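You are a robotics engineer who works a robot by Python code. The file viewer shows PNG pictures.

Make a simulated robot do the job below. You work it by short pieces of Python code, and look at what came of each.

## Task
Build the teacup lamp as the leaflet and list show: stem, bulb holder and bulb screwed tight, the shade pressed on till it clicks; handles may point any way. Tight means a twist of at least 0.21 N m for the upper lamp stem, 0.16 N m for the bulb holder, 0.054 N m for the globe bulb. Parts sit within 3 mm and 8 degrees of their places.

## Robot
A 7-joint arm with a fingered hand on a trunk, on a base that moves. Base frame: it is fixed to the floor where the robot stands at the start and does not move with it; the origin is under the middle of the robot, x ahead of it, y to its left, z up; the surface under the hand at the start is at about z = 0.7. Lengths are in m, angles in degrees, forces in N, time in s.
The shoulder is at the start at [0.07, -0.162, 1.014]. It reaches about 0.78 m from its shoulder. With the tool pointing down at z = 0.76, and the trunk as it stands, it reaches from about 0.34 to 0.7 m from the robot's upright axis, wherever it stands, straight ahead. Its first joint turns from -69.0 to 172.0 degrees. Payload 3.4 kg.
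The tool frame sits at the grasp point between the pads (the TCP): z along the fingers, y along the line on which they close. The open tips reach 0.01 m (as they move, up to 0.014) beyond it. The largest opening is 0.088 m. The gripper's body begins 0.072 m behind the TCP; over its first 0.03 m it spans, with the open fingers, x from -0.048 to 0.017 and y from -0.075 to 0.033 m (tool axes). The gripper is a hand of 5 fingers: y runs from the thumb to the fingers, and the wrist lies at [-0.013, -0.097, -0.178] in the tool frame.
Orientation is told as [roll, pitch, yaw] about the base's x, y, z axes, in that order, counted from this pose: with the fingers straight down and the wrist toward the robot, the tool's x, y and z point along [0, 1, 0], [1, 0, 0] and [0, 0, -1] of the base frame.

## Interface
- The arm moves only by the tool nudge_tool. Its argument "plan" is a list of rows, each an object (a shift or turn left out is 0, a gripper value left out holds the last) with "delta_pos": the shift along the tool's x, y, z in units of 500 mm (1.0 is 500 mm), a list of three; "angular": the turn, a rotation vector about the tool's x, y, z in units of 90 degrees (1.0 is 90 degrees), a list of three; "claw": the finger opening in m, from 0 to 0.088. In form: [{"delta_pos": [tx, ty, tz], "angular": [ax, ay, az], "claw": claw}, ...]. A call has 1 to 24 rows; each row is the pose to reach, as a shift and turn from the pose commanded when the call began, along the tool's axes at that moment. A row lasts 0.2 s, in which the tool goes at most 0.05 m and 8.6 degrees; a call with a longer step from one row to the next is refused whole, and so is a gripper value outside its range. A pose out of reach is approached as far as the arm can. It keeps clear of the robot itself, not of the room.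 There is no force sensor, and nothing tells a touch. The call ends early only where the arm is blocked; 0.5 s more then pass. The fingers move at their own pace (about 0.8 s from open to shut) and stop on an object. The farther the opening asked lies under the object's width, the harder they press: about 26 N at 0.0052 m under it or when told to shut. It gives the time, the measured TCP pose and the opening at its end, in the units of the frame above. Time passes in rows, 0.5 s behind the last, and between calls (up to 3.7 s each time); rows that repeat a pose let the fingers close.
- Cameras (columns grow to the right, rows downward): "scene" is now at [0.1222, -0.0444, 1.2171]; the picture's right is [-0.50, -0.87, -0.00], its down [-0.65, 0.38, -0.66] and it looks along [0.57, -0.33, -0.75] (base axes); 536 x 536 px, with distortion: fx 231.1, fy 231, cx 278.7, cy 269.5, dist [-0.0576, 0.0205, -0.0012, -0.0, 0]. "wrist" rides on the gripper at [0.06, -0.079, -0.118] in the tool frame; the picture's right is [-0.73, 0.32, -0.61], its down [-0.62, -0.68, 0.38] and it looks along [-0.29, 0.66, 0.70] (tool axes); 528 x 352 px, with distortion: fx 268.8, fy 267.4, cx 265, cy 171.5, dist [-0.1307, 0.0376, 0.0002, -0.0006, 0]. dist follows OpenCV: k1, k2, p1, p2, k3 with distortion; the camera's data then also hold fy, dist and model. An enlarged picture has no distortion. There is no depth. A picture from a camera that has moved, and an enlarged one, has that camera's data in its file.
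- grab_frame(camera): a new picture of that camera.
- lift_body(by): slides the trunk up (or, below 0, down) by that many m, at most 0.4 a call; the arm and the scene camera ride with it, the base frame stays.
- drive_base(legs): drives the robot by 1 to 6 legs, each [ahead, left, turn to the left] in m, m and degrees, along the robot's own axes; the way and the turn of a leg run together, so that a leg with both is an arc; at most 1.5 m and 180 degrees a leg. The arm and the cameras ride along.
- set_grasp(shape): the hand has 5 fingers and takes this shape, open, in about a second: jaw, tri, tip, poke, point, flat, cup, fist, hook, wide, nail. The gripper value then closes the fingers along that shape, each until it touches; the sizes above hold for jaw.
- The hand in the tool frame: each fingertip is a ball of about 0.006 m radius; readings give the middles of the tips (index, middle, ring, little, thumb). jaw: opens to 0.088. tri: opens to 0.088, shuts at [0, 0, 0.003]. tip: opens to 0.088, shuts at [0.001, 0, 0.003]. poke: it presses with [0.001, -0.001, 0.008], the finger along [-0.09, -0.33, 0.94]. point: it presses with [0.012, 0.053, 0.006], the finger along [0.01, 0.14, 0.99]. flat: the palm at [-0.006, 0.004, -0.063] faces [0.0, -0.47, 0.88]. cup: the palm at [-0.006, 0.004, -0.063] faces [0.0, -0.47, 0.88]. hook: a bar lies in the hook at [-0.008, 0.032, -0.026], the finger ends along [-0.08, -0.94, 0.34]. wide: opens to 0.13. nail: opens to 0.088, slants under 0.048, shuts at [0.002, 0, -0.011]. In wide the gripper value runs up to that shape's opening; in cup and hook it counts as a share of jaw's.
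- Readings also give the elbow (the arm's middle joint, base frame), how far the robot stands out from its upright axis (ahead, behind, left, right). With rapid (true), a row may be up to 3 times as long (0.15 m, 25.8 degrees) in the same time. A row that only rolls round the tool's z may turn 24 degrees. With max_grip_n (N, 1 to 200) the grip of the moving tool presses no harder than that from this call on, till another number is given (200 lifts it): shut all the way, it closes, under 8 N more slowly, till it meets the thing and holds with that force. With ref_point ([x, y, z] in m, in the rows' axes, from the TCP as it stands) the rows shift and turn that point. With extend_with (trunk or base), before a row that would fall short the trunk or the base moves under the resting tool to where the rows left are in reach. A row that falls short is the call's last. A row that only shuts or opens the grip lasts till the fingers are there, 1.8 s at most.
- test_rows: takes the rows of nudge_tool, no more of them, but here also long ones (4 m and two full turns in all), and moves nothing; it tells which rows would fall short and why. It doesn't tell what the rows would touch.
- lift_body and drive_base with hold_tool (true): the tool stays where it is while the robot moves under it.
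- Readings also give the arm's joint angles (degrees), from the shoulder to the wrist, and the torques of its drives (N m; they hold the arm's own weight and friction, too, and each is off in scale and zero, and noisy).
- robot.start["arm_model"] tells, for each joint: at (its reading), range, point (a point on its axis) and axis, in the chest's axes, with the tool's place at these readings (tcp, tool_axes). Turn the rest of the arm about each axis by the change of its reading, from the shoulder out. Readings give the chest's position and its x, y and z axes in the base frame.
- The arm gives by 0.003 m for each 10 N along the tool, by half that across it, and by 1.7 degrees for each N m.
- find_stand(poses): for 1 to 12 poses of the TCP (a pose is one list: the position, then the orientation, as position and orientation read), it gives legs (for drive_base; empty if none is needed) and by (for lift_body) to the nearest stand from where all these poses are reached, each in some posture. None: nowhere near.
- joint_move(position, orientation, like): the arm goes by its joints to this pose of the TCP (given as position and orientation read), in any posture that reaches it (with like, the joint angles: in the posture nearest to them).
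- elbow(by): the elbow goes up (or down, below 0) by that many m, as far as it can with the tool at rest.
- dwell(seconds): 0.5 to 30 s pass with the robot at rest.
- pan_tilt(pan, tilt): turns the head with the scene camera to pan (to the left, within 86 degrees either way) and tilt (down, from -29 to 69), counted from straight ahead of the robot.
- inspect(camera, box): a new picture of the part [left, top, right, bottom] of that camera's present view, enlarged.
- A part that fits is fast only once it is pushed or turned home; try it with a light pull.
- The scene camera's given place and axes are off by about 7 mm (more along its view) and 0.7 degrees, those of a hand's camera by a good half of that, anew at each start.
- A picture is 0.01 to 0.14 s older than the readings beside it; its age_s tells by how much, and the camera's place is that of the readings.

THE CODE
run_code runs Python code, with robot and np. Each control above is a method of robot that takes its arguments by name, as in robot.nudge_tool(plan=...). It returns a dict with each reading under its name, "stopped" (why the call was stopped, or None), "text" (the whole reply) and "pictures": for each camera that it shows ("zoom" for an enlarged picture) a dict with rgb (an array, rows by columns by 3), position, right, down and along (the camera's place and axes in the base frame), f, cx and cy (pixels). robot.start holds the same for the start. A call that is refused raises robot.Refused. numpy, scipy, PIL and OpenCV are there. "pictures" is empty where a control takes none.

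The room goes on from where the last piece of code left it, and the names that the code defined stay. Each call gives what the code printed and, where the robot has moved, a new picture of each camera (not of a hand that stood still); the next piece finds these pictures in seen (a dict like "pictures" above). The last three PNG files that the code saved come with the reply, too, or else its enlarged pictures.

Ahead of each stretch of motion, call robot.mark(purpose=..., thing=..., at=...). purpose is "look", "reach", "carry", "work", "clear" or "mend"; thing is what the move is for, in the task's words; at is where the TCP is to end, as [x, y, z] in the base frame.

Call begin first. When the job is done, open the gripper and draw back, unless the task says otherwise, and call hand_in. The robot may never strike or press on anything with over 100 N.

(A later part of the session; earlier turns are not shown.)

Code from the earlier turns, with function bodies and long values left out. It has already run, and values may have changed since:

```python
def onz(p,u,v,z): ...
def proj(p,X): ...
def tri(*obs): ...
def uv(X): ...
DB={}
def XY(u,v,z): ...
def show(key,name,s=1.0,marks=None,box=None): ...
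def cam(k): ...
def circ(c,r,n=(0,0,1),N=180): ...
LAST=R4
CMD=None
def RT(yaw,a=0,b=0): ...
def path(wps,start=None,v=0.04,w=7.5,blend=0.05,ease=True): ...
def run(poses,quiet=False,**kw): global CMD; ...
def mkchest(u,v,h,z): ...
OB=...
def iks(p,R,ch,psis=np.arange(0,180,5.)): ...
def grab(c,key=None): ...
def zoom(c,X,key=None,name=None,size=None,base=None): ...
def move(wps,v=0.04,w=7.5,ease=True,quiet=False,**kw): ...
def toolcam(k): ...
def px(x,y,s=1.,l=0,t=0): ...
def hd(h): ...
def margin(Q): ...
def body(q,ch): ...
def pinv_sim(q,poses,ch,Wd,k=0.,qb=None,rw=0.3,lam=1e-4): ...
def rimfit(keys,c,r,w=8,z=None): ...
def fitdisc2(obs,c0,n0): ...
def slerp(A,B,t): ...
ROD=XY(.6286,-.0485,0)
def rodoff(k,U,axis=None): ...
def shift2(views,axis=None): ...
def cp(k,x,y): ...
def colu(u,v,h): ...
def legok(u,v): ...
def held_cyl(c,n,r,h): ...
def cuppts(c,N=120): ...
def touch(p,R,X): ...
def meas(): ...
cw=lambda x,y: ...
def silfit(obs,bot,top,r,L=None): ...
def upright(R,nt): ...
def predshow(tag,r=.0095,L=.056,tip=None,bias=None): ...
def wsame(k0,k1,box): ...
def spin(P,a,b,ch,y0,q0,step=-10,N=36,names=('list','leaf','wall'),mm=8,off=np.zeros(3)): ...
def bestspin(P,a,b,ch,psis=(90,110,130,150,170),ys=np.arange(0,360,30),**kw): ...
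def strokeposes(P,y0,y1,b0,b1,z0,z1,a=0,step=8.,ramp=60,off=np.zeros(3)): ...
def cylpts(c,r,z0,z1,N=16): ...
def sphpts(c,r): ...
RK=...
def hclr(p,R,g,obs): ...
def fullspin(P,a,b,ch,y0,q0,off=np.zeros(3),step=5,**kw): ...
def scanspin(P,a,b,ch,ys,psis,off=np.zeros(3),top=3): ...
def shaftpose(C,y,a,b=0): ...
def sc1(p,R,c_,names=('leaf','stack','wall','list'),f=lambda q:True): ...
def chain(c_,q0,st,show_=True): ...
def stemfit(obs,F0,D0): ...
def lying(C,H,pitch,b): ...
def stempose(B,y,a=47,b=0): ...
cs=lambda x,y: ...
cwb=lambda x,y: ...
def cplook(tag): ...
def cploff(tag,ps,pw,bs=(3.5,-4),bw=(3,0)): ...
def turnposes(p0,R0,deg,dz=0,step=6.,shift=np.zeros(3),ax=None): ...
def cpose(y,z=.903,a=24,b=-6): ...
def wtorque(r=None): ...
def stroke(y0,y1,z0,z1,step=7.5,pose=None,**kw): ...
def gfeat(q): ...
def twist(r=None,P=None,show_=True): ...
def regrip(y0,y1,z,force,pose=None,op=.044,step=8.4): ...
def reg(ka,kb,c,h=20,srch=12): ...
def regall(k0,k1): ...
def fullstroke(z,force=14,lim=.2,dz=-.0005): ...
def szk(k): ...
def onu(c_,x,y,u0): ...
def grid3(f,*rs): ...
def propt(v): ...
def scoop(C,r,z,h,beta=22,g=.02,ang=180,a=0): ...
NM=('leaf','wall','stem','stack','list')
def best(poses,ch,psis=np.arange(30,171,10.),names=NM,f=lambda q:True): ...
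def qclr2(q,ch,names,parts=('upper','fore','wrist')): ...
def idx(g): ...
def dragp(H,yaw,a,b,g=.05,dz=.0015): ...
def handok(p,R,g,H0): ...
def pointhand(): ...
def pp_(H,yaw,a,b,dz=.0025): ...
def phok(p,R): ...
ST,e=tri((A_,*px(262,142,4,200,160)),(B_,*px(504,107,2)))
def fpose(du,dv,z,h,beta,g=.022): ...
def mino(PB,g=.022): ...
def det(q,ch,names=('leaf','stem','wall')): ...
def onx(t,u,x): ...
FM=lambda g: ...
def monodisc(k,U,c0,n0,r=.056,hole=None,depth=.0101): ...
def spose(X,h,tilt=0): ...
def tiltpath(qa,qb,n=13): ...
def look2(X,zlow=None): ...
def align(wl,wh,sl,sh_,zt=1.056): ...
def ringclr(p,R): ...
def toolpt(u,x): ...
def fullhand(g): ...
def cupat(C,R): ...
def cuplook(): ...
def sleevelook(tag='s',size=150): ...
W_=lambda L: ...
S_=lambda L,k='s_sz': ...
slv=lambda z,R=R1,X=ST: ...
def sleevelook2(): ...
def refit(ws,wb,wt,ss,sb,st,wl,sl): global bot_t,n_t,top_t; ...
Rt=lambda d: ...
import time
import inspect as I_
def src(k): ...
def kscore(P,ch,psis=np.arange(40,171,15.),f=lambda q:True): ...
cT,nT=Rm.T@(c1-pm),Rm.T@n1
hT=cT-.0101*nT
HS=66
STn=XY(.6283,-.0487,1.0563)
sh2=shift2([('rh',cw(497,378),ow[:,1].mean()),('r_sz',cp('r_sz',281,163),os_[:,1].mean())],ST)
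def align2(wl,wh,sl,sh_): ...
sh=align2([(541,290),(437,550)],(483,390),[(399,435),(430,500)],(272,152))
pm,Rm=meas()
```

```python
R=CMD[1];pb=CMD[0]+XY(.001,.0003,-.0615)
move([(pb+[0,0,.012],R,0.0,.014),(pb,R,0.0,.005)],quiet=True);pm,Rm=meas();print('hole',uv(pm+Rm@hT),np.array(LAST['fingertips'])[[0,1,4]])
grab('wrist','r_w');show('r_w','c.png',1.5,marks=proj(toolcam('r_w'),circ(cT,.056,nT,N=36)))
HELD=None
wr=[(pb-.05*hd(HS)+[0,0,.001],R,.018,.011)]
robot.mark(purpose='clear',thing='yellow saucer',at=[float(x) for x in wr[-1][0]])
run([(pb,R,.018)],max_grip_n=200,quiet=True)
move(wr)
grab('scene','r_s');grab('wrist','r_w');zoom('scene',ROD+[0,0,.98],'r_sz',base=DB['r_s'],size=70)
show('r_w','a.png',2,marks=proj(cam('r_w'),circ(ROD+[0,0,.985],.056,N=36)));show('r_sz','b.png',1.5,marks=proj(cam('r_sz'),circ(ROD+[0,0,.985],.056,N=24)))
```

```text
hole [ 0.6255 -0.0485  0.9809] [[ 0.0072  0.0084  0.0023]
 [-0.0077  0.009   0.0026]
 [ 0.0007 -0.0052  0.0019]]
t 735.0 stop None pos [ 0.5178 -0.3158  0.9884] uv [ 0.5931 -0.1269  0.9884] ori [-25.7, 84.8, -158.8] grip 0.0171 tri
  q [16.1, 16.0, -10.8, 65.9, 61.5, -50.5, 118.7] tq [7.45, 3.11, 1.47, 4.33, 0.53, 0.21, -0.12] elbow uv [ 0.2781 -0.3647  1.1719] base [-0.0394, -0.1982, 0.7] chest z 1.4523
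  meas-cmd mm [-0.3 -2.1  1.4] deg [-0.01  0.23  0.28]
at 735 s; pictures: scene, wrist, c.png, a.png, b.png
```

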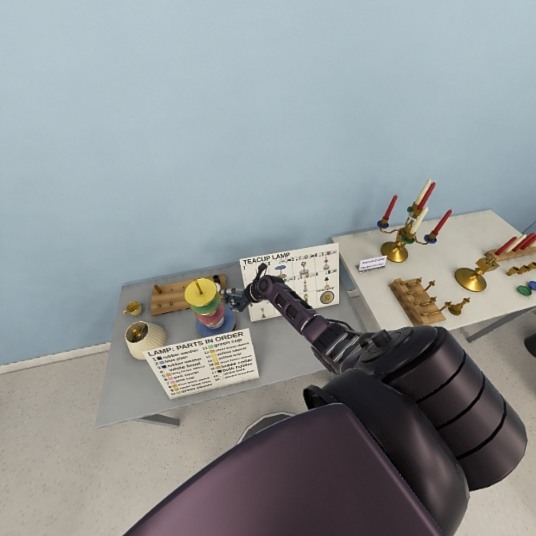

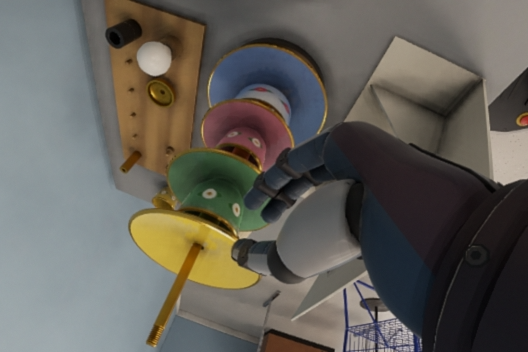

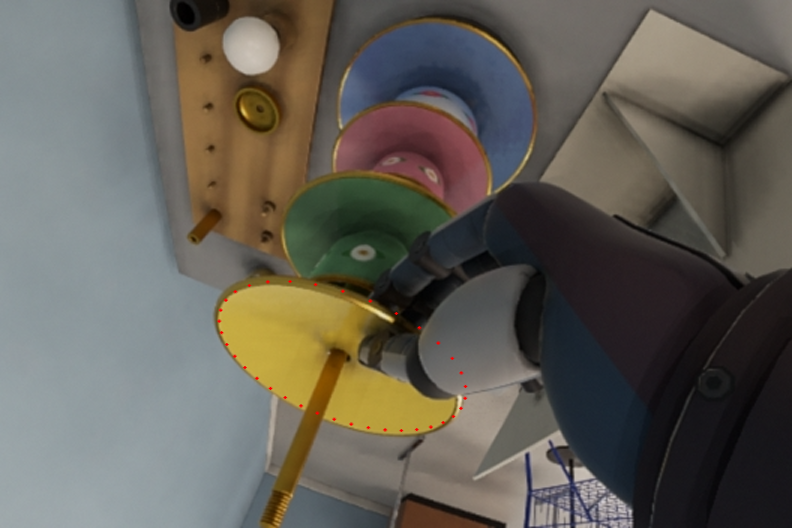

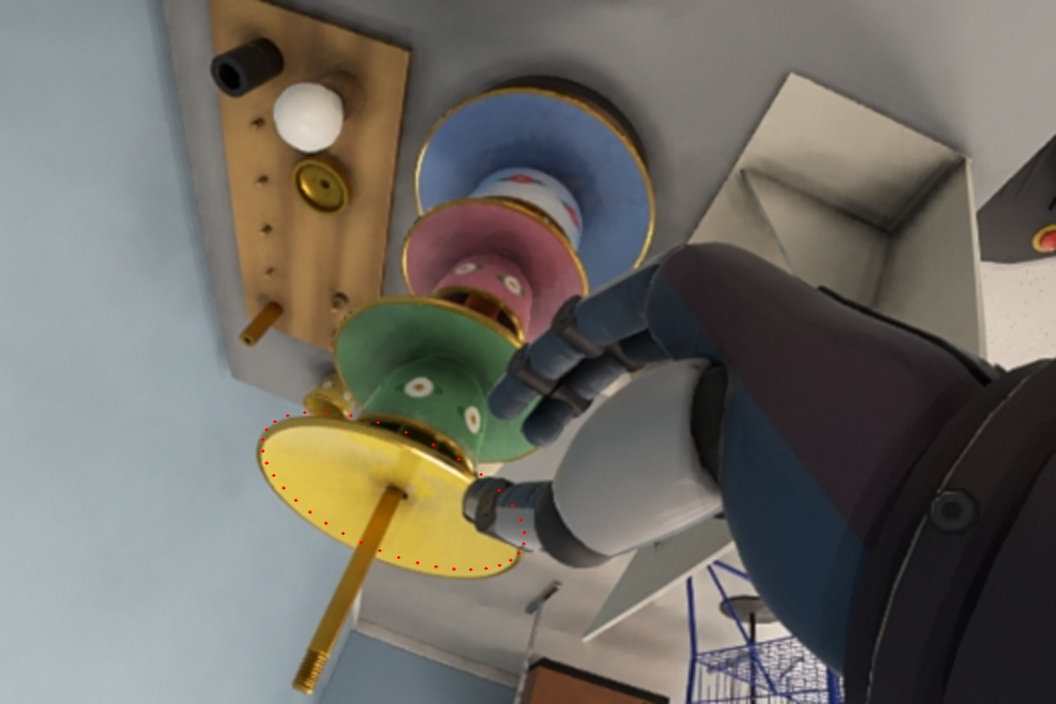

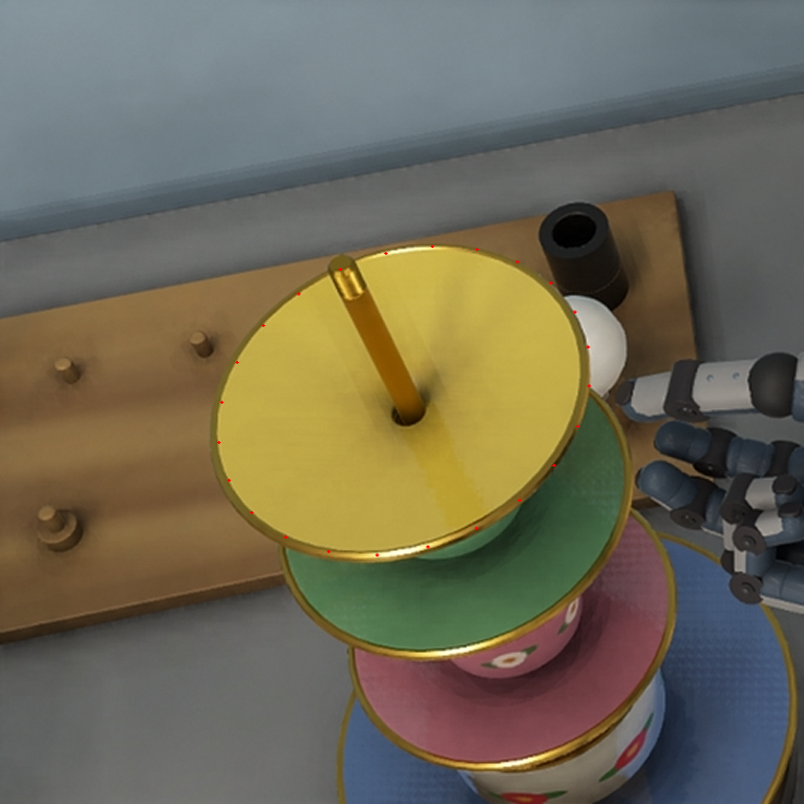

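```python
Uw=[cw(x,y) for x,y in ((260,455),(275,428),(320,420),(380,432),(440,455),(275,490),(320,527),(380,558),(440,574),(490,573),(518,558))]
Us=[px(x,y,1.5) for x,y in ((214,430),(235,355),(300,288),(430,245),(520,262),(578,320),(587,400),(545,480),(470,533),(380,557),(290,540),(235,495))]
c1,n1,e=fitdisc2([('r_w',np.array(Uw),.0565),('r_sz',np.array(Us),.0565)],ROD+[0,0,.985],[0,0,1]);print(uv(c1),uv(n1),e)
print('hole',uv(tri((cam('r_w'),*cw(396,493)),(cam('r_sz'),*px(408,413,1.5)))[0]),'top',uv(tri((cam('r_w'),*cw(303,688)),(cam('r_sz'),*px(343,267,1.5)))[0]))
OB['ysau']=np.vstack([circ(ROD+[0,0,.986],.057,N=32),circ(ROD+[0,0,.98],.04,N=20)])
OB['stack']=np.vstack([OB['stack'],OB['ysau']]);RK['stack']=OB['stack']
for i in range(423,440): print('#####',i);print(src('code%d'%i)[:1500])
```

```text
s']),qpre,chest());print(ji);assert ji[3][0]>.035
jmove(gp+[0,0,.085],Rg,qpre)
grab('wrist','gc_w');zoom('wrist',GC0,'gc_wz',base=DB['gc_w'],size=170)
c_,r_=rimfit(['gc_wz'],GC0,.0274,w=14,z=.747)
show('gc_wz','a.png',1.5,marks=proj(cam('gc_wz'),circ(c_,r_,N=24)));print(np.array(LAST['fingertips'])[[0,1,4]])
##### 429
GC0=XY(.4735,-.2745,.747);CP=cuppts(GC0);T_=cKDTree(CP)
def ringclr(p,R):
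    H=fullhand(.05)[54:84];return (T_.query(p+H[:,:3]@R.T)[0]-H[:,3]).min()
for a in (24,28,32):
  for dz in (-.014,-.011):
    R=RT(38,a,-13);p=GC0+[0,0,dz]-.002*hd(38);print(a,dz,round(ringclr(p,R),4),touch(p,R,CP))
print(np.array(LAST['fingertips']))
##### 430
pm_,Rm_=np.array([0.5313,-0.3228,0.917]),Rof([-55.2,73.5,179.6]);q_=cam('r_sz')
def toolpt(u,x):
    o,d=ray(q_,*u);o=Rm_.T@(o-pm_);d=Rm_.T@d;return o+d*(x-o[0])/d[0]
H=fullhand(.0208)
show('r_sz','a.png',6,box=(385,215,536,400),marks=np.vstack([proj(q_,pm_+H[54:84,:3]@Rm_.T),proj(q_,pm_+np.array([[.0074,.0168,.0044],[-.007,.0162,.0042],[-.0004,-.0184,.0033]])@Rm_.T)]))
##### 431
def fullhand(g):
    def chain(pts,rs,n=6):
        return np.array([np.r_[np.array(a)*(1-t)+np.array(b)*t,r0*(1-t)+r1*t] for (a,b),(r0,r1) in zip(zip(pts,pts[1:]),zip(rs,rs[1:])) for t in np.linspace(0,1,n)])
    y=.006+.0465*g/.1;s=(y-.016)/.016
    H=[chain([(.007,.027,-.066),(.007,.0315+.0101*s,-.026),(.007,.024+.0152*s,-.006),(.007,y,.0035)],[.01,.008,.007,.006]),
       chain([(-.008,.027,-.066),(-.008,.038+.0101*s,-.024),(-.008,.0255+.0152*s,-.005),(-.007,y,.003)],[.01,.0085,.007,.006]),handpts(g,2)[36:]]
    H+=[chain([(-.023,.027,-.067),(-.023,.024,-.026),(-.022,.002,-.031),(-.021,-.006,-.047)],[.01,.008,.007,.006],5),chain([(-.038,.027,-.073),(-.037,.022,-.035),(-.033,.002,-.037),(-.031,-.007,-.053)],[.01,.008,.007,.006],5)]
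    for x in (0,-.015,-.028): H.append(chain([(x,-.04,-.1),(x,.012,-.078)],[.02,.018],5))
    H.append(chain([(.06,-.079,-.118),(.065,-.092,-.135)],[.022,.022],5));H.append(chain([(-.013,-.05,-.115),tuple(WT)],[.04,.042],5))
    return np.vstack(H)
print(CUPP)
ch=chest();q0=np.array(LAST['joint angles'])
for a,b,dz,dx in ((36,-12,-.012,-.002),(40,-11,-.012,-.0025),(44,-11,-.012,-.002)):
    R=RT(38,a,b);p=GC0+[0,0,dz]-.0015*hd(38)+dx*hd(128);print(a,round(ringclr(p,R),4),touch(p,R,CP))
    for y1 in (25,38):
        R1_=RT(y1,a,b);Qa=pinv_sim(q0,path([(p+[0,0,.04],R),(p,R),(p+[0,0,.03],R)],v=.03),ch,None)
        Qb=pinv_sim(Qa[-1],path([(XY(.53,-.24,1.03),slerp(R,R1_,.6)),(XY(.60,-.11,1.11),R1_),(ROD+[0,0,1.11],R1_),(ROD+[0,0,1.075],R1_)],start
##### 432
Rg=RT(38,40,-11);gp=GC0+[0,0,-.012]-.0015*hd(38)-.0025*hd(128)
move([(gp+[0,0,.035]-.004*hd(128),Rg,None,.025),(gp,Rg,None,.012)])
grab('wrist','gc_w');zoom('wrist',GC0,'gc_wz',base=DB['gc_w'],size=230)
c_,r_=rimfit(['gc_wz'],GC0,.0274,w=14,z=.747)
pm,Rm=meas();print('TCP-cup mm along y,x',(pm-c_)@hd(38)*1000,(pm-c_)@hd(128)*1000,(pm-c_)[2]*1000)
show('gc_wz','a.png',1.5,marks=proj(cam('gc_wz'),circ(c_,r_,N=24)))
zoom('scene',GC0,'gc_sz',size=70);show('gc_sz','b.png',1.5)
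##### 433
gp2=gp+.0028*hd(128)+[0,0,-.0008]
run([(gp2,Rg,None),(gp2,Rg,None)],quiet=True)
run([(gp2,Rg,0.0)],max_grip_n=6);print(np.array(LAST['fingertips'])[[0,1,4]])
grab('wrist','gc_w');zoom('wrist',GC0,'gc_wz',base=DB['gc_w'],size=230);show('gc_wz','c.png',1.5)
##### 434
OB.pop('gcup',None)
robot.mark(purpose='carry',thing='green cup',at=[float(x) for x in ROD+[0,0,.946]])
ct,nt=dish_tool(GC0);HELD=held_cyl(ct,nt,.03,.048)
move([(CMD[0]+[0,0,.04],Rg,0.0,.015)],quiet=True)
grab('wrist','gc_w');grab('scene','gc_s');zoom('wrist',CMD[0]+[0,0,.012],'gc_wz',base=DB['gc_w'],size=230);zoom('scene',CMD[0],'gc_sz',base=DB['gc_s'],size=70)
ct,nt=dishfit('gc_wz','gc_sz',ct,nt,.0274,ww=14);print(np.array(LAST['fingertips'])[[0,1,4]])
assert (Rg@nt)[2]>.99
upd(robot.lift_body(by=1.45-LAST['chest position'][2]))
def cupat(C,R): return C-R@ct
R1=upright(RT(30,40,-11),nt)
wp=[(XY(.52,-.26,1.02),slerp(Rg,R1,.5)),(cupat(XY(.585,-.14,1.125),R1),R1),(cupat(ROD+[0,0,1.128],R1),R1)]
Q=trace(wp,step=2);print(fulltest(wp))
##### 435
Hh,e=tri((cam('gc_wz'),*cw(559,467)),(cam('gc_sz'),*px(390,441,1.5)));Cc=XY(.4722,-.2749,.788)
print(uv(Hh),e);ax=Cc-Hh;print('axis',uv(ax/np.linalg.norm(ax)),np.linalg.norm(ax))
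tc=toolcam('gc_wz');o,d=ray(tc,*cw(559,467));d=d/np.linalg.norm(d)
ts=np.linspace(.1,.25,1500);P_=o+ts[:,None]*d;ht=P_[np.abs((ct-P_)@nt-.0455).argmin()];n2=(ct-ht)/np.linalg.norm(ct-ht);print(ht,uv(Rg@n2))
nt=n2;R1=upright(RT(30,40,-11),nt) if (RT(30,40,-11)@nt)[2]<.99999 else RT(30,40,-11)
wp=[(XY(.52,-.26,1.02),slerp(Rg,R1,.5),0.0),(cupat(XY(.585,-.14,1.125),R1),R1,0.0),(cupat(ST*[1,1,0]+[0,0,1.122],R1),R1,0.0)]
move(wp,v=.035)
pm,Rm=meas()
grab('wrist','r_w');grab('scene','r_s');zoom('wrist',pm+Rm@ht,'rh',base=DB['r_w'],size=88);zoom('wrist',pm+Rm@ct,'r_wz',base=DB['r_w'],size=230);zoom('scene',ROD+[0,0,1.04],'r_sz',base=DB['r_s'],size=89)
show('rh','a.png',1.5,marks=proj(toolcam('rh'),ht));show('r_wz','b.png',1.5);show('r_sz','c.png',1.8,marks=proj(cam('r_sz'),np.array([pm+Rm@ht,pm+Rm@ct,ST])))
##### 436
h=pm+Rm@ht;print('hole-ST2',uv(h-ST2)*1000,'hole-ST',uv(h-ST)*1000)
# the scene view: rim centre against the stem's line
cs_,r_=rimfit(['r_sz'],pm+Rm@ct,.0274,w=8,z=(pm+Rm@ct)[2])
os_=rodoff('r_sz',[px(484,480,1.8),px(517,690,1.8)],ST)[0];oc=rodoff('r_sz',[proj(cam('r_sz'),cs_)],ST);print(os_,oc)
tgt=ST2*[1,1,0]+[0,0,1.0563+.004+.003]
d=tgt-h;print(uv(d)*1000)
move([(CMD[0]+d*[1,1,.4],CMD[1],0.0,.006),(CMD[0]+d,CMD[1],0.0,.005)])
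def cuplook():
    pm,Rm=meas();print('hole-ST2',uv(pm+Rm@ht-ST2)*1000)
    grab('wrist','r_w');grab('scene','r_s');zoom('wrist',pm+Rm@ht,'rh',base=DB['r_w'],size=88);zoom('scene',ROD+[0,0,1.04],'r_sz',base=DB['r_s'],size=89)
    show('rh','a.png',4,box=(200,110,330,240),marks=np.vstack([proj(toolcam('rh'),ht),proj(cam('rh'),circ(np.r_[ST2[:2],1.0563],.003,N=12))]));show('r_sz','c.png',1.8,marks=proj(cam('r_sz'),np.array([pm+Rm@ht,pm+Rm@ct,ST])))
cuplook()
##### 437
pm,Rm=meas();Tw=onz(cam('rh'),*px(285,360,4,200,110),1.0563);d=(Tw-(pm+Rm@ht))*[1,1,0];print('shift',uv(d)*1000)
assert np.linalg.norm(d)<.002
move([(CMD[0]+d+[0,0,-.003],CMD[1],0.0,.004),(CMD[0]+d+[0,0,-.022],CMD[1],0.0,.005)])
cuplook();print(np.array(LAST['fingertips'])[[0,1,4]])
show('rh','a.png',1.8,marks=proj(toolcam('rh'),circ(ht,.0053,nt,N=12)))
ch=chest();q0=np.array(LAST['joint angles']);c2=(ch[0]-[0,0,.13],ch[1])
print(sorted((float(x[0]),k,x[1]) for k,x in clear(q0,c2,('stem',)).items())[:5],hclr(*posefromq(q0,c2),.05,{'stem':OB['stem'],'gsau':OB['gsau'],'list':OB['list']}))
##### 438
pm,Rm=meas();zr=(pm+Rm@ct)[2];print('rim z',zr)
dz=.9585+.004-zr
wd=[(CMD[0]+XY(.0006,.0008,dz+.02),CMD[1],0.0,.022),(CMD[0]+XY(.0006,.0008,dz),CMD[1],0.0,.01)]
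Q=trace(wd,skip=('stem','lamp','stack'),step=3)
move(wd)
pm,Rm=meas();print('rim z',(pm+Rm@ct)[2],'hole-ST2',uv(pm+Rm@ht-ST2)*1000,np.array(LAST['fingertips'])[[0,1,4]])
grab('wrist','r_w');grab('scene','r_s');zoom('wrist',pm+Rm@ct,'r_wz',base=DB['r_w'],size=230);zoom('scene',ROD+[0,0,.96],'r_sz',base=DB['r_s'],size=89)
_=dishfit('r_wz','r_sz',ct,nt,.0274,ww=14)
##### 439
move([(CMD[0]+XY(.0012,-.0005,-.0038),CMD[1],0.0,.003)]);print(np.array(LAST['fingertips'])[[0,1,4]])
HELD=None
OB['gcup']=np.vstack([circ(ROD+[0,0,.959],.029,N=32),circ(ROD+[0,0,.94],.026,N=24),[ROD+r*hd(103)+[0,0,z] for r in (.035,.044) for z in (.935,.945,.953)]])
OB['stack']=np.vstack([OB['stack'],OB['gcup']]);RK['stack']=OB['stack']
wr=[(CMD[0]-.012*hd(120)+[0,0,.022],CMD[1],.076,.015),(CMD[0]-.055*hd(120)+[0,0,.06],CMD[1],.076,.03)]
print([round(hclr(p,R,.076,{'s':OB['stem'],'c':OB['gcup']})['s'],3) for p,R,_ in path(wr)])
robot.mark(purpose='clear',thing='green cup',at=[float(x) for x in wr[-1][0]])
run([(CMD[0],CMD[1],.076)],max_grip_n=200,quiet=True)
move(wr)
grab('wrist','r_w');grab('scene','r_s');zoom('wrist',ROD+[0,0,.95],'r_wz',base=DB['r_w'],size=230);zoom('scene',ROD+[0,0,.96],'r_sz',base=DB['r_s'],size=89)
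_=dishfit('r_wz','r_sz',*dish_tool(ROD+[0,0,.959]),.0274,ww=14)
at 735 s; pictures: none, as the robot has not moved
```

```python
print(uv(c1),uv(n1),e)
print('hole',uv(tri((cam('r_w'),*cw(396,493)),(cam('r_sz'),*px(408,413,1.5)))[0]),'top',uv(tri((cam('r_w'),*cw(303,688)),(cam('r_sz'),*px(343,267,1.5)))[0]))
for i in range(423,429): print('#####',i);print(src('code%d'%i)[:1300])
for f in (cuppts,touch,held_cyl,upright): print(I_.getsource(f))
zoom('scene',XY(.785,.3136,.73),'yc_sz',size=45);show('yc_sz','a.png',1.5,marks=proj(cam('yc_sz'),circ(XY(.785,.3136,.747),.0274,N=16)))
```

```text
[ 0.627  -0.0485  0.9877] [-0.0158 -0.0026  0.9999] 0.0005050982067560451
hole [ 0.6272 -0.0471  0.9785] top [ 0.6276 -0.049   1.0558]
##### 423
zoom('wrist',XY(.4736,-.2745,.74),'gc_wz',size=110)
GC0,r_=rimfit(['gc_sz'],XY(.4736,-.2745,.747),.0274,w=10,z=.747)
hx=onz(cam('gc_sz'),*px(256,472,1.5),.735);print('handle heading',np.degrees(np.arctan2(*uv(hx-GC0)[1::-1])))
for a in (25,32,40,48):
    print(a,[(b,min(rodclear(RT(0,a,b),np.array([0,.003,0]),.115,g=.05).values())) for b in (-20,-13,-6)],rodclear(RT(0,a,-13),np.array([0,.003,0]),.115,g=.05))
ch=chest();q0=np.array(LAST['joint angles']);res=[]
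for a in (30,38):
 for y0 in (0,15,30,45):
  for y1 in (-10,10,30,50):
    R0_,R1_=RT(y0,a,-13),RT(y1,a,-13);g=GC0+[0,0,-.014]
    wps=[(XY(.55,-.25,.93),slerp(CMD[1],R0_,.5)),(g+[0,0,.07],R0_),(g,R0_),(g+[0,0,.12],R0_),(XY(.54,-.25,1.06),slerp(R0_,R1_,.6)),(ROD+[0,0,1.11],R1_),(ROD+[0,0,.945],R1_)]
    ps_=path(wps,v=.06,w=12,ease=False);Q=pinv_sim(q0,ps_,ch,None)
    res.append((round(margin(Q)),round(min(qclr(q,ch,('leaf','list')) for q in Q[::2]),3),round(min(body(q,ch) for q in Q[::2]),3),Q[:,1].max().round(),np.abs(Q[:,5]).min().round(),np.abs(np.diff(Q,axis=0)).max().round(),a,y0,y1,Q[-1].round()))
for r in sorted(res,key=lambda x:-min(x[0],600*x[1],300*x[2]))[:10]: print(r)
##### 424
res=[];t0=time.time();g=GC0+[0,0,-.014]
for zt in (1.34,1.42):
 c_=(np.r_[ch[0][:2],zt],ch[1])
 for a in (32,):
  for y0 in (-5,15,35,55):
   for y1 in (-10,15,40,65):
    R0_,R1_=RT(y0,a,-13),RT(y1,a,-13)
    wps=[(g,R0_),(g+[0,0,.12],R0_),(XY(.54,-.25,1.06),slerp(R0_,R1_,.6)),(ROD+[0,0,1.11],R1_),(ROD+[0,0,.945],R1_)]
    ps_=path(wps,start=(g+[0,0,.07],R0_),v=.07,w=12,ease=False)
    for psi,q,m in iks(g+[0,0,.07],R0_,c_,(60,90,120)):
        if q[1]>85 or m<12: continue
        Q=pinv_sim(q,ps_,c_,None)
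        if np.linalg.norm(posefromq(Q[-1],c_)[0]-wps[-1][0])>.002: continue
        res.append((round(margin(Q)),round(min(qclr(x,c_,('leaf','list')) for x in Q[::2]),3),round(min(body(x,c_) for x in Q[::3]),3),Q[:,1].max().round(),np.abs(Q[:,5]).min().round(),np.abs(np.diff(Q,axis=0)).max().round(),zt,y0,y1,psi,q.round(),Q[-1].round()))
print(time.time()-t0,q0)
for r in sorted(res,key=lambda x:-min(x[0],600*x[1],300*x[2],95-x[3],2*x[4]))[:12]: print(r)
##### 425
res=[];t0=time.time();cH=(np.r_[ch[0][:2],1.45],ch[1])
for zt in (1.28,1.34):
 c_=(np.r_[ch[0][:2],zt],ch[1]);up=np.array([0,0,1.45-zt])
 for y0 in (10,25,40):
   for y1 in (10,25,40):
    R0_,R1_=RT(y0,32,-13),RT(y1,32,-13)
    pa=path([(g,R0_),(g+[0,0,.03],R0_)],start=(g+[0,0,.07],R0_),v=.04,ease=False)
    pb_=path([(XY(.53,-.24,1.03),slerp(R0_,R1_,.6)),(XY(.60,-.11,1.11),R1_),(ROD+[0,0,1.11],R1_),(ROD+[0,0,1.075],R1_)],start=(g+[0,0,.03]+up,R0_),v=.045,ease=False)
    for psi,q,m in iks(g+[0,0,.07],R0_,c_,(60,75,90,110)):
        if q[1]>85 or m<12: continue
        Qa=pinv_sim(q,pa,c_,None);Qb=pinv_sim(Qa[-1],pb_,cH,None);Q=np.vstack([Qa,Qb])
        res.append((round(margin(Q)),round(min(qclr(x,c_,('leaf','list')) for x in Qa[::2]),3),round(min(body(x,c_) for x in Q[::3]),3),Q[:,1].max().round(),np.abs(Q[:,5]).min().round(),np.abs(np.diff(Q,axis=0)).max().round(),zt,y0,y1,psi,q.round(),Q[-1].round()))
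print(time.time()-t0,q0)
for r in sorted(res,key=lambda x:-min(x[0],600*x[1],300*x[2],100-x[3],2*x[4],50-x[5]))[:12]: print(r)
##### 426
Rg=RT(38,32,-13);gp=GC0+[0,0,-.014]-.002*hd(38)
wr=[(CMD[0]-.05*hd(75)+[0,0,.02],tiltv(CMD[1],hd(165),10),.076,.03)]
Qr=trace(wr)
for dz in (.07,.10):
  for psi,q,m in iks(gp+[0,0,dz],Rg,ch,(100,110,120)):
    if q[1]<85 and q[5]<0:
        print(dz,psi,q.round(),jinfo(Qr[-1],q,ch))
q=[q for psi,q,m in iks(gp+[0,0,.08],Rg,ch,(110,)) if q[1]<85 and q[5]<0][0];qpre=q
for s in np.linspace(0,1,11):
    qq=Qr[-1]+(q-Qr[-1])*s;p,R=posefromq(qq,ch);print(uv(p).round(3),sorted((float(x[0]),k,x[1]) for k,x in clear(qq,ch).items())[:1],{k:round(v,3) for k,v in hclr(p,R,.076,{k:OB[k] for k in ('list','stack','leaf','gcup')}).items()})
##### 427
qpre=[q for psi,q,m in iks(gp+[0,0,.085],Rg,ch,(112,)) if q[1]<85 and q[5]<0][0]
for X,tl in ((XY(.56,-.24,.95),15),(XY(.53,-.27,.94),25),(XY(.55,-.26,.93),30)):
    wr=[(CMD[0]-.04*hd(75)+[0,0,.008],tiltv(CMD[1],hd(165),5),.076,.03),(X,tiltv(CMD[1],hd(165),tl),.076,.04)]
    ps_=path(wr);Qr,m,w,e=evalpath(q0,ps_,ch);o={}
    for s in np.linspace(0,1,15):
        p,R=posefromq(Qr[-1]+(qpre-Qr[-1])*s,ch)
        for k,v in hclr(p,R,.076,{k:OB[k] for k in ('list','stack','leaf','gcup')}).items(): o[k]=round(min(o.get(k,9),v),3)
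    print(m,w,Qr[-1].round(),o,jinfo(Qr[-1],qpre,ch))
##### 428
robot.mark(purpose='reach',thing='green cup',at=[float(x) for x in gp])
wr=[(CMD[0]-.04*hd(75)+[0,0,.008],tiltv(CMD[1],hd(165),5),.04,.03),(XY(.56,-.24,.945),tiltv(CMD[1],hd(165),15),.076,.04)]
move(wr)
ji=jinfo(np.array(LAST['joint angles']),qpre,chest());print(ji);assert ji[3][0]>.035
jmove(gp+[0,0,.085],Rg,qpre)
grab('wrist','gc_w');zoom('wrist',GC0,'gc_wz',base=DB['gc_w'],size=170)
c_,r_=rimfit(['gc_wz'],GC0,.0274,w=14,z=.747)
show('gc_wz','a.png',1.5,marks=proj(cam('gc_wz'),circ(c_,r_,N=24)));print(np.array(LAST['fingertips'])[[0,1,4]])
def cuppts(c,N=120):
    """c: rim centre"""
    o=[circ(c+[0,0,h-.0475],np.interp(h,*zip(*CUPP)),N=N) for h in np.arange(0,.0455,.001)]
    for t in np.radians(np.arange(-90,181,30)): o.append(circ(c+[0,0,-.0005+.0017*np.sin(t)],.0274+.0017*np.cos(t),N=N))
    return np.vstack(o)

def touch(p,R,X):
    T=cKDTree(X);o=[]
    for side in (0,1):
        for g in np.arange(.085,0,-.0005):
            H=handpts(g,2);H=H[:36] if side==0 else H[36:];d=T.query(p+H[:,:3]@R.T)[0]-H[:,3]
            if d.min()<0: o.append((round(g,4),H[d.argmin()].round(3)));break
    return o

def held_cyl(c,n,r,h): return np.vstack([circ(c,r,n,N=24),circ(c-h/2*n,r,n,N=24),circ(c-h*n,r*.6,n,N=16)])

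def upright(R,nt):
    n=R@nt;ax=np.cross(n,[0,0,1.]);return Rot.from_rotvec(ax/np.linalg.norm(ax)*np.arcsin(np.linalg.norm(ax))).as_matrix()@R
at 735 s; pictures: a.png
```

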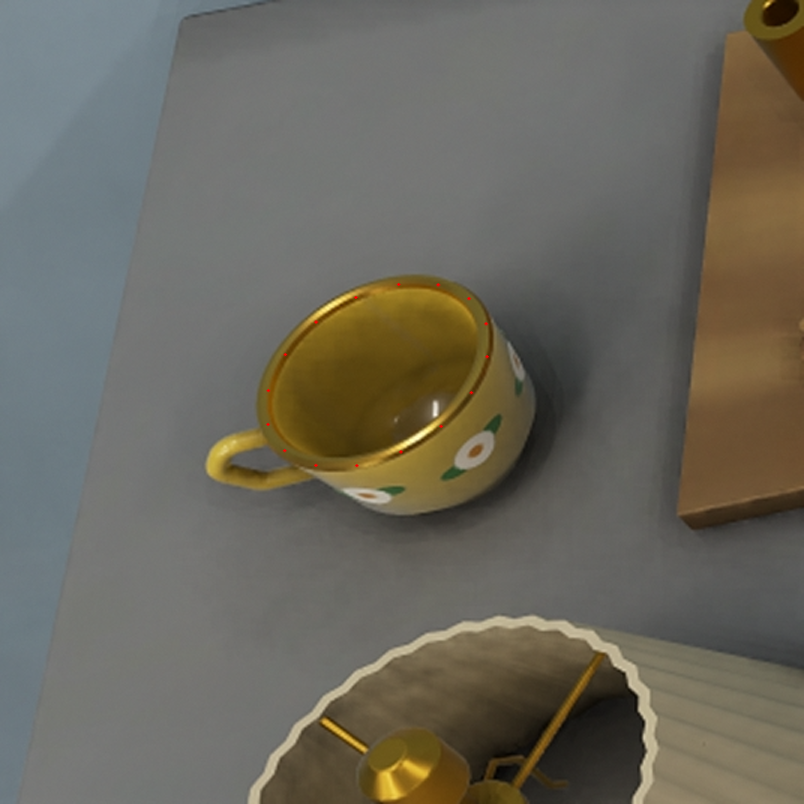

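```python
YC,r_=rimfit(['yc_sz'],XY(.785,.3136,.747),.0274,w=10,z=.747)
hx=onz(cam('yc_sz'),*px(215,460,1.5),.735);print('handle heading',np.degrees(np.arctan2(*uv(hx-YC)[1::-1])),np.linalg.norm((hx-YC)[:2]))
print({k:(uv(v.mean(0)).round(3).tolist(),len(v)) for k,v in OB.items()});print(NM)
OB['sl3']=RK['sl3']
NMS=('list','leaf','shade','stack','stem','wall')
res=[];t0=time.time();g=YC+[0,0,-.012]
for u,v,h in ((.20,.10,30),(.22,.06,30),(.16,.14,30),(.12,.2,20),(.1,.25,10),(.2,.1,45),(.24,.0,40),(.16,.14,15),(.2,.1,15),(.1,.2,0)):
  if colu(u,v,h)>.268 or legok(u,v)<.03: print('no',u,v,h);continue
  for zt in (1.22,1.28):
    c_=mkchest(u,v,h,zt)
    for y0 in (10,25,40):
        R0_=RT(y0,40,-11)
        a=best([(g,R0_),(g+[0,0,.08],R0_)],c_,names=NMS)
        if a[0]>8: res.append((a[0],u,v,h,zt,y0,a[1:]))
  c_=mkchest(u,v,h,1.45)
  print(u,v,h,[(y,)+best([(ROD+[0,0,1.115],RT(y,40,-11)),(ROD+[0,0,1.01],RT(y,40,-11))],c_,names=('list','leaf'))[:2] for y in (-20,10,40,70)])
print(time.time()-t0)
for r in sorted(res,key=lambda x:-x[0])[:14]: print(r)
```

```text
{'yc_sz': 4} [0.7862 0.3145 0.747 ] 0.0273 1e-05
handle heading 103.00905791335502 0.0449662527024446
{'list': ([0.425, -0.018, 0.816], 392), 'leaf': ([0.686, -0.412, 0.822], 1618), 'shade': ([0.627, 0.252, 0.754], 156), 'lamp': ([0.629, -0.049, 0.81], 64), 'wall': ([0.984, -0.1, 1.05], 800), 'lbase': ([0.628, -0.048, 0.711], 32), 'prop': ([0.444, -0.018, 0.78], 256), 'plate': ([0.629, -0.049, 0.753], 48), 'ycup': ([0.77, 0.3, 0.724], 80), 'bulb': ([0.818, -0.066, 0.742], 176), 'bowl': ([0.629, -0.048, 0.775], 96), 'psau': ([0.629, -0.048, 0.835], 72), 'pcup': ([0.629, -0.048, 0.866], 56), 'stack': ([0.629, -0.048, 0.854], 502), 'stem': ([0.629, -0.048, 0.985], 174), 'gsau': ([0.629, -0.049, 0.919], 52), 'gcup':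 ([0.628, -0.045, 0.95], 62), 'ysau': ([0.629, -0.049, 0.984], 52)}
('leaf', 'wall', 'stem', 'stack', 'list')
0.2 0.1 30 [(-20, np.float64(14.1), 70), (10, np.float64(23.2), 70), (40, np.float64(23.0), 90), (70, np.float64(20.4), 120)]
0.22 0.06 30 [(-20, np.float64(7.4), 150), (10, np.float64(20.7), 70), (40, np.float64(23.2), 90), (70, np.float64(28.9), 120)]
0.16 0.14 30 [(-20, np.float64(25.1), 60), (10, np.float64(21.8), 70), (40, np.float64(22.1), 100), (70, np.float64(8.1), 130)]
0.12 0.2 20 [(-20, np.float64(34.5), 70), (10, np.float64(32.7), 90), (40, -99), (70, -99)]
0.1 0.25 10 [(-20, np.float64(49.8), 90), (10, np.float64(23.7), 120), (40, -99), (70, -99)]
0.2 0.1 45 [(-20, np.float64(15.1), 60), (10, np.float64(13.7), 70), (40, np.float64(10.1), 80), (70, np.float64(5.8), 100)]
0.24 0.0 40 [(-20, -99), (10, np.float64(11.7), 70), (40, np.float64(17.7), 80), (70, np.float64(22.3), 100)]
0.16 0.14 15 [(-20, np.float64(26.6), 110), (10, np.float64(43.7), 100), (40, np.float64(28.9), 120), (70, np.float64(3.5), 130)]
0.2 0.1 15 [(-20, np.float64(15.8), 110), (10, np.float64(30.7), 110), (40, np.float64(33.5), 100), (70, np.float64(19.5), 120)]
0.1 0.2 0 [(-20, np.float64(51.9), 100), (10, np.float64(32.3), 90), (40, -99), (70, -99)]
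5.310417890548706
(np.float64(19.7), 0.2, 0.1, 45, 1.22, 25, (130, np.float64(0.047), [[58.0, 38.0, -117.0, 43.0, 24.0, 18.0, 131.0], [76.0, 49.0, -127.0, 67.0, 25.0, 8.0, 133.0]]))
(np.float64(18.1), 0.2, 0.1, 45, 1.28, 10, (130, np.float64(0.059), [[48.0, 28.0, -114.0, 26.0, 50.0, 14.0, 117.0], [65.0, 44.0, -123.0, 64.0, 140.0, 10.0, 27.0]]))
(np.float64(17.9), 0.2, 0.1, 30, 1.22, 10, (120, np.float64(0.03), [[61.0, 20.0, -119.0, 40.0, 13.0, 4.0, 149.0], [75.0, 31.0, -122.0, 66.0, -146.0, 8.0, -49.0]]))
(np.float64(13.2), 0.24, 0.0, 40, 1.22, 25, (130, np.float64(0.022), [[60.0, 15.0, -127.0, 27.0, 21.0, 16.0, 147.0], [78.0, 27.0, -132.0, 60.0, 32.0, 2.0, 138.0]]))
(np.float64(13.1), 0.22, 0.06, 30, 1.22, 10, (120, np.float64(0.022), [[62.0, 15.0, -122.0, 40.0, -39.0, -0.0, -154.0], [75.0, 25.0, -124.0, 66.0, 28.0, -12.0, 142.0]]))
(np.float64(9.8), 0.2, 0.1, 45, 1.22, 10, (110, np.float64(0.016), [[49.0, 44.0, -95.0, 58.0, 20.0, -5.0, 130.0], [61.0, 55.0, -100.0, 78.0, 31.0, -15.0, 123.0]]))
at 735 s; pictures: none, as the robot has not moved
```

```python
YC=XY(.7855,.314,.747);g=YC+[0,0,-.012]
OB['ycup']=cuppts(YC,16)[::6]
res=[];t0=time.time()
for u in (.08,.12,.16,.2,.24):
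 for v in (.08,.14,.2,.26):
  if legok(u,v)<.03: continue
  for h in (25,40,55,70):
   if colu(u,v,h)>.268: continue
   for zt in (1.2,1.27):
    c_=mkchest(u,v,h,zt)
    for y0 in (0,20,40):
        R0_=RT(y0,40,-11)
        a=best([(g,R0_),(g+[0,0,.06],R0_)],c_,psis=np.arange(90,171,15.),names=NMS)
        if a[0]>15: res.append((a[0],u,v,h,zt,y0,a[1:]))
print(time.time()-t0)
for r in sorted(res,key=lambda x:-x[0])[:20]: print(r)
```

```text
4.831541061401367
(np.float64(41.3), 0.16, 0.14, 70, 1.2, 20, (135, np.float64(0.069), [[15.0, 71.0, -69.0, 53.0, 29.0, 21.0, 123.0], [8.0, 83.0, -60.0, 69.0, 30.0, 15.0, 124.0]]))
(np.float64(36.9), 0.2, 0.08, 70, 1.2, 40, (135, np.float64(0.063), [[36.0, 65.0, -91.0, 45.0, 15.0, 33.0, 128.0], [50.0, 76.0, -103.0, 63.0, 14.0, 26.0, 132.0]]))
(np.float64(35.5), 0.2, 0.08, 70, 1.2, 20, (135, np.float64(0.059), [[33.0, 71.0, -89.0, 66.0, 72.0, 12.0, 85.0], [52.0, 81.0, -106.0, 80.0, 95.0, 8.0, 65.0]]))
(np.float64(34.1), 0.16, 0.08, 70, 1.2, 20, (135, np.float64(0.057), [[35.0, 67.0, -90.0, 50.0, 34.0, 18.0, 124.0], [51.0, 78.0, -104.0, 67.0, 38.0, 11.0, 122.0]]))
(np.float64(30.7), 0.2, 0.08, 70, 1.27, 20, (135, np.float64(0.074), [[26.0, 55.0, -85.0, 39.0, 44.0, 21.0, 112.0], [31.0, 69.0, -88.0, 63.0, 68.0, 12.0, 88.0]]))
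(np.float64(26.1), 0.24, 0.08, 40, 1.27, 20, (120, np.float64(0.045), [[51.0, 25.0, -111.0, 34.0, 29.0, 12.0, 124.0], [61.0, 37.0, -115.0, 60.0, 121.0, 3.0, 34.0]]))
(np.float64(26.0), 0.16, 0.14, 70, 1.27, 0, (150, np.float64(0.043), [[26.0, 60.0, -96.0, 46.0, 100.0, 20.0, 80.0], [38.0, 73.0, -107.0, 67.0, 122.0, 21.0, 57.0]]))
(np.float64(25.9), 0.12, 0.14, 70, 1.2, 0, (135, np.float64(0.043), [[20.0, 71.0, -75.0, 56.0, 84.0, 9.0, 85.0], [22.0, 83.0, -75.0, 71.0, 126.0, 7.0, 44.0]]))
(np.float64(25.9), 0.12, 0.2, 70, 1.2, 0, (150, np.float64(0.043), [[16.0, 75.0, -82.0, 56.0, 81.0, 19.0, 94.0], [28.0, 87.0, -93.0, 72.0, 94.0, 16.0, 82.0]]))
(np.float64(25.9), 0.16, 0.14, 55, 1.27, 0, (135, np.float64(0.043), [[42.0, 47.0, -105.0, 41.0, 93.0, 12.0, 79.0], [55.0, 59.0, -114.0, 64.0, 138.0, 14.0, 34.0]]))
(np.float64(25.8), 0.12, 0.08, 55, 1.2, 0, (120, np.float64(0.043), [[52.0, 48.0, -99.0, 43.0, 100.0, -1.0, 66.0], [63.0, 58.0, -106.0, 62.0, 38.0, -9.0, 130.0]]))
(np.float64(25.8), 0.12, 0.2, 55, 1.2, 0, (135, np.float64(0.043), [[46.0, 63.0, -103.0, 55.0, 72.0, 9.0, 95.0], [66.0, 73.0, -119.0, 71.0, 111.0, 6.0, 58.0]]))
(np.float64(25.6), 0.12, 0.2, 40, 1.2, 0, (105, np.float64(0.043), [[47.0, 46.0, -84.0, 46.0, 122.0, -9.0, 24.0], [54.0, 56.0, -87.0, 64.0, 76.0, -13.0, 73.0]]))
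(np.float64(25.4), 0.08, 0.2, 70, 1.2, 0, (150, np.float64(0.043), [[22.0, 67.0, -88.0, 33.0, 47.0, 24.0, 131.0], [35.0, 82.0, -99.0, 56.0, 60.0, 18.0, 118.0]]))
(np.float64(25.2), 0.12, 0.14, 40, 1.2, 0, (105, np.float64(0.042), [[53.0, 36.0, -91.0, 37.0, 119.0, -9.0, 32.0], [60.0, 47.0, -94.0, 58.0, 68.0, -14.0, 86.0]]))
(np.float64(25.2), 0.16, 0.14, 25, 1.2, 0, (120, np.float64(0.042), [[63.0, 19.0, -119.0, 39.0, 120.0, -2.0, 48.0], [74.0, 27.0, -122.0, 59.0, 42.0, -10.0, 128.0]]))
(np.float64(24.8), 0.24, 0.08, 55, 1.27, 20, (135, np.float64(0.07), [[48.0, 45.0, -114.0, 50.0, 83.0, 15.0, 78.0], [61.0, 55.0, -122.0, 71.0, 117.0, 14.0, 44.0]]))
(np.float64(24.7), 0.12, 0.14, 55, 1.2, 0, (105, np.float64(0.041), [[34.0, 56.0, -68.0, 51.0, 88.0, -7.0, 59.0], [36.0, 66.0, -67.0, 68.0, 57.0, -14.0, 93.0]]))
(np.float64(24.4), 0.08, 0.14, 70, 1.2, 0, (135, np.float64(0.043), [[28.0, 63.0, -81.0, 32.0, 26.0, 17.0, 144.0], [33.0, 78.0, -85.0, 55.0, 33.0, 8.0, 138.0]]))
(np.float64(23.6), 0.16, 0.08, 70, 1.27, 0, (150, np.float64(0.043), [[37.0, 53.0, -110.0, 40.0, 108.0, 17.0, 80.0], [54.0, 66.0, -123.0, 64.0, 135.0, 20.0, 53.0]]))
at 735 s; pictures: none, as the robot has not moved
```

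```python
SL3=XY(.8665,.2105,.7655);GSl=np.array([0,0,.003])
res=[];t0=time.time()
for u,v,h in ((.24,.08,50),(.24,.08,60),(.22,.1,55),(.22,.1,65),(.2,.12,60),(.24,.05,62),(.26,.05,55)):
  if colu(u,v,h)>.268 or legok(u,v)<.03: print('no',u,v,h);continue
  cH=mkchest(u,v,h,1.45)
  for zt in (1.2,1.25):
    c_=mkchest(u,v,h,zt);up=np.array([0,0,1.45-zt])
    for y0 in (28,40):
      R0_=RT(y0,40,-11);pa=path([(g,R0_),(g+[0,0,.05],R0_)],start=(g+[0,0,.08],R0_),v=.045,ease=False)
      for psi,q,m in iks(g+[0,0,.08],R0_,c_,(120,135,150)):
        if q[1]>84 or m<12 or q[5]<0: continue
        Qa=pinv_sim(q,pa,c_,None);ca=min(qclr2(x,c_,NMS) for x in Qa)
        if ca<.035 or Qa[:,3].min()<15: continue
        for y1 in (40,65):
            R1_=RT(y1,40,-11)
            pb_=path([(XY(.72,.17,1.08),slerp(R0_,R1_,.5)),(XY(.65,.02,1.125),R1_),(ROD+[0,0,1.115],R1_),(ROD+[0,0,1.012],R1_)],start=(g+[0,0,.05]+up,R0_),v=.045,ease=False)
            Qb=pinv_sim(Qa[-1],pb_,cH,None);Q=np.vstack([Qa,Qb])
            res.append((round(margin(Q)),round(ca,3),round(min(body(x,cH) for x in Qb[::3]),3),Q[:,1].max().round(),np.abs(Q[:,5]).min().round(),np.abs(np.diff(Q,axis=0)).max().round(),(u,v,h),zt,y0,y1,psi,q.round(),Q[-1].round()))
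print(time.time()-t0)
for r in sorted(res,key=lambda x:-min(x[0],600*x[1],300*x[2],100-x[3],2*x[4],60-x[5]))[:12]: print(r)
```

```text
3.4117698669433594
(11, np.float64(0.054), np.float64(0.275), np.float64(106.0), np.float64(16.0), np.float64(16.0), (0.2, 0.12, 60), 1.25, 28, 65, 120, array([ 36.,  69., -80.,  67., -11.,  13., 151.]), array([  -2.,   82., -102.,   61.,   40.,   70.,   68.]))
(22, np.float64(0.043), np.float64(0.277), np.float64(107.0), np.float64(10.0), np.float64(15.0), (0.22, 0.1, 55), 1.25, 28, 65, 120, array([ 52.,  63., -98.,  71., -10.,   7., 154.]), array([  31.,   86., -125.,   73.,   33.,   58.,   69.]))
(5, np.float64(0.041), np.float64(0.272), np.float64(107.0), np.float64(19.0), np.float64(26.0), (0.22, 0.1, 65), 1.2, 40, 40, 120, array([ 32.,  79., -73.,  75., -21.,  21., 157.]), array([ -11.,   81., -109.,   76.,   75.,   74.,   59.]))
(11, np.float64(0.041), np.float64(0.281), np.float64(107.0), np.float64(22.0), np.float64(16.0), (0.22, 0.1, 65), 1.2, 40, 65, 120, array([ 32.,  79., -73.,  75., -21.,  21., 157.]), array([  -3.,   82., -109.,   68.,   51.,   70.,   59.]))
(3, np.float64(0.062), np.float64(0.273), np.float64(107.0), np.float64(19.0), np.float64(30.0), (0.22, 0.1, 65), 1.25, 40, 40, 120, array([ 28.,  71., -71.,  64., -13.,  23., 145.]), array([-22.,  82., -96.,  76.,  73.,  72.,  60.]))
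(11, np.float64(0.062), np.float64(0.274), np.float64(107.0), np.float64(25.0), np.float64(19.0), (0.22, 0.1, 65), 1.25, 40, 65, 120, array([ 28.,  71., -71.,  64., -13.,  23., 145.]), array([  -8.,   83., -103.,   68.,   50.,   69.,   60.]))
(9, np.float64(0.046), np.float64(0.28), np.float64(107.0), np.float64(27.0), np.float64(13.0), (0.2, 0.12, 60), 1.2, 40, 65, 120, array([ 49.,  74., -90.,  68., -19.,  26., 154.]), array([  20.,   81., -130.,   61.,   48.,   72.,   65.]))
(7, np.float64(0.054), np.float64(0.275), np.float64(108.0), np.float64(14.0), np.float64(26.0), (0.2, 0.12, 60), 1.25, 28, 40, 120, array([ 36.,  69., -80.,  67., -11.,  13., 151.]), array([-20.,  83., -90.,  70.,  64.,  68.,  67.]))
(24, np.float64(0.037), np.float64(0.271), np.float64(109.0), np.float64(4.0), np.float64(20.0), (0.24, 0.08, 60), 1.25, 28, 65, 120, array([ 44.,  68., -91.,  77.,  -6.,   2., 150.]), array([ -0.,  87., -99.,  79.,  41.,  56.,  61.]))
(1, np.float64(0.038), np.float64(0.274), np.float64(109.0), np.float64(22.0), np.float64(20.0), (0.22, 0.1, 55), 1.2, 40, 65, 120, array([  64.,   67., -105.,   72.,  -20.,   20.,  159.]), array([  48.,   84., -146.,   73.,   37.,   59.,   67.]))
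(5, np.float64(0.062), np.float64(0.274), np.float64(109.0), np.float64(24.0), np.float64(22.0), (0.22, 0.1, 55), 1.25, 40, 65, 120, array([ 53.,  60., -97.,  60., -12.,  23., 147.]), array([  45.,   85., -142.,   73.,   36.,   59.,   68.]))
(6, np.float64(0.045), np.float64(0.273), np.float64(109.0), np.float64(11.0), np.float64(34.0), (0.22, 0.1, 65), 1.25, 28, 65, 120, array([ 21.,  73., -65.,  74., -11.,   8., 151.]), array([-37.,  82., -68.,  68.,  43.,  66.,  63.]))
at 735 s; pictures: none, as the robot has not moved
```

```python
res=[];t0=time.time()
for u,v,h in ((.24,.08,35),(.24,.08,45),(.22,.11,35),(.22,.11,45),(.19,.14,35),(.19,.14,45),(.16,.17,35),(.16,.17,45),(.22,.11,25)):
  if colu(u,v,h)>.268 or legok(u,v)<.03: print('no',u,v,h,round(legok(u,v),3));continue
  cH=mkchest(u,v,h,1.45)
  for zt in (1.18,1.23):
    c_=mkchest(u,v,h,zt);up=np.array([0,0,1.45-zt])
    for y0 in (20,32,42):
      R0_=RT(y0,40,-11);pa=path([(g,R0_),(g+[0,0,.03],R0_)],start=(g+[0,0,.06],R0_),v=.03,ease=False)
      for psi,q,m in iks(g+[0,0,.06],R0_,c_,(110,120,130,140)):
        if q[1]>84 or m<12 or q[5]<0: continue
        Qa=pinv_sim(q,pa,c_,None);ca=min(qclr2(x,c_,NMS) for x in Qa)
        if ca<.03 or Qa[:,3].min()<15: continue
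        for y1 in (40,65):
            R1_=RT(y1,40,-11)
            pb_=path([(XY(.72,.17,1.08),slerp(R0_,R1_,.5)),(XY(.65,.02,1.125),R1_),(ROD+[0,0,1.115],R1_),(ROD+[0,0,1.012],R1_)],start=(g+[0,0,.03]+up,R0_),v=.045,ease=False)
            Qb=pinv_sim(Qa[-1],pb_,cH,None);Q=np.vstack([Qa,Qb])
            res.append((round(margin(Q)),round(ca,3),round(min(body(x,cH) for x in Qb[::3]),3),Q[:,1].max().round(),np.abs(Q[:,5]).min().round(),np.abs(np.diff(Q,axis=0)).max().round(),(u,v,h),zt,y0,y1,psi,q.round(),Q[-1].round()))
print(time.time()-t0)
for r in sorted(res,key=lambda x:-min(x[0],600*x[1],300*x[2],104-x[3],2*x[4],60-x[5]))[:12]: print(r)
```

```text
no 0.19 0.14 35 0.026
no 0.19 0.14 45 0.026
no 0.16 0.17 35 0.026
no 0.16 0.17 45 0.026
2.515146255493164
(9, np.float64(0.04), np.float64(0.261), np.float64(95.0), np.float64(20.0), np.float64(20.0), (0.22, 0.11, 35), 1.23, 32, 65, 120, array([  67.,   35., -116.,   53.,   -9.,   18.,  155.]), array([  66.,   76., -137.,   75.,    2.,   49.,   94.]))
(14, np.float64(0.045), np.float64(0.265), np.float64(103.0), np.float64(29.0), np.float64(24.0), (0.22, 0.11, 45), 1.23, 42, 65, 110, array([ 56.,  47., -95.,  52., -28.,  30., 156.]), array([  45.,   84., -123.,   74.,   11.,   52.,   84.]))
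(3, np.float64(0.037), np.float64(0.273), np.float64(104.0), np.float64(17.0), np.float64(23.0), (0.22, 0.11, 45), 1.23, 32, 65, 120, array([  62.,   50., -109.,   63.,  -10.,   14.,  153.]), array([  62.,   82., -144.,   74.,   18.,   52.,   80.]))
(0, np.float64(0.058), np.float64(0.27), np.float64(105.0), np.float64(27.0), np.float64(25.0), (0.22, 0.11, 45), 1.23, 42, 65, 120, array([  62.,   47., -108.,   52.,  -11.,   28.,  147.]), array([  64.,   82., -147.,   74.,   19.,   53.,   80.]))
(-14, np.float64(0.039), np.float64(0.27), np.float64(107.0), np.float64(21.0), np.float64(41.0), (0.24, 0.08, 45), 1.23, 42, 65, 120, array([  64.,   44., -111.,   56.,  -10.,   22.,  149.]), array([  78.,   81., -161.,   84.,   23.,   45.,   76.]))
(-14, np.float64(0.032), np.float64(0.272), np.float64(97.0), np.float64(28.0), np.float64(31.0), (0.22, 0.11, 35), 1.18, 42, 65, 130, array([  78.,   35., -130.,   56.,    2.,   27.,  146.]), array([  75.,   73., -152.,   75.,   11.,   50.,   88.]))
(-17, np.float64(0.031), np.float64(0.277), np.float64(98.0), np.float64(16.0), np.float64(36.0), (0.22, 0.11, 35), 1.18, 32, 65, 130, array([  81.,   38., -132.,   66.,    9.,   14.,  147.]), array([  76.,   72., -154.,   75.,   13.,   50.,   87.]))
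(-17, np.float64(0.043), np.float64(0.252), np.float64(121.0), np.float64(17.0), np.float64(14.0), (0.22, 0.11, 45), 1.18, 42, 40, 130, array([  78.,   50., -128.,   65.,    3.,   24.,  143.]), array([ 118.,  120., -164.,   83.,  -33.,   42.,  125.]))
(-17, np.float64(0.063), np.float64(0.252), np.float64(121.0), np.float64(17.0), np.float64(24.0), (0.22, 0.11, 45), 1.23, 42, 40, 130, array([  67.,   45., -121.,   52.,    7.,   28.,  137.]), array([ 117.,  120., -164.,   83.,  -32.,   42.,  125.]))
(-18, np.float64(0.039), np.float64(0.246), np.float64(121.0), np.float64(10.0), np.float64(19.0), (0.24, 0.08, 45), 1.23, 42, 40, 120, array([  64.,   44., -111.,   56.,  -10.,   22.,  149.]), array([ 115.,  120., -165.,   92.,  -34.,   34.,  128.]))
(-15, np.float64(0.037), np.float64(0.249), np.float64(123.0), np.float64(10.0), np.float64(20.0), (0.22, 0.11, 45), 1.18, 32, 40, 130, array([  80.,   53., -130.,   74.,   14.,   11.,  139.]), array([ 119.,  122., -162.,   83.,  -38.,   44.,  129.]))
(-14, np.float64(0.057), np.float64(0.246), np.float64(124.0), np.float64(10.0), np.float64(28.0), (0.22, 0.11, 45), 1.23, 32, 40, 130, array([  69.,   48., -123.,   63.,   20.,   15.,  130.]), array([ 120.,  123., -161.,   83.,  -41.,   45.,  130.]))
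at 735 s; pictures: none, as the robot has not moved
```

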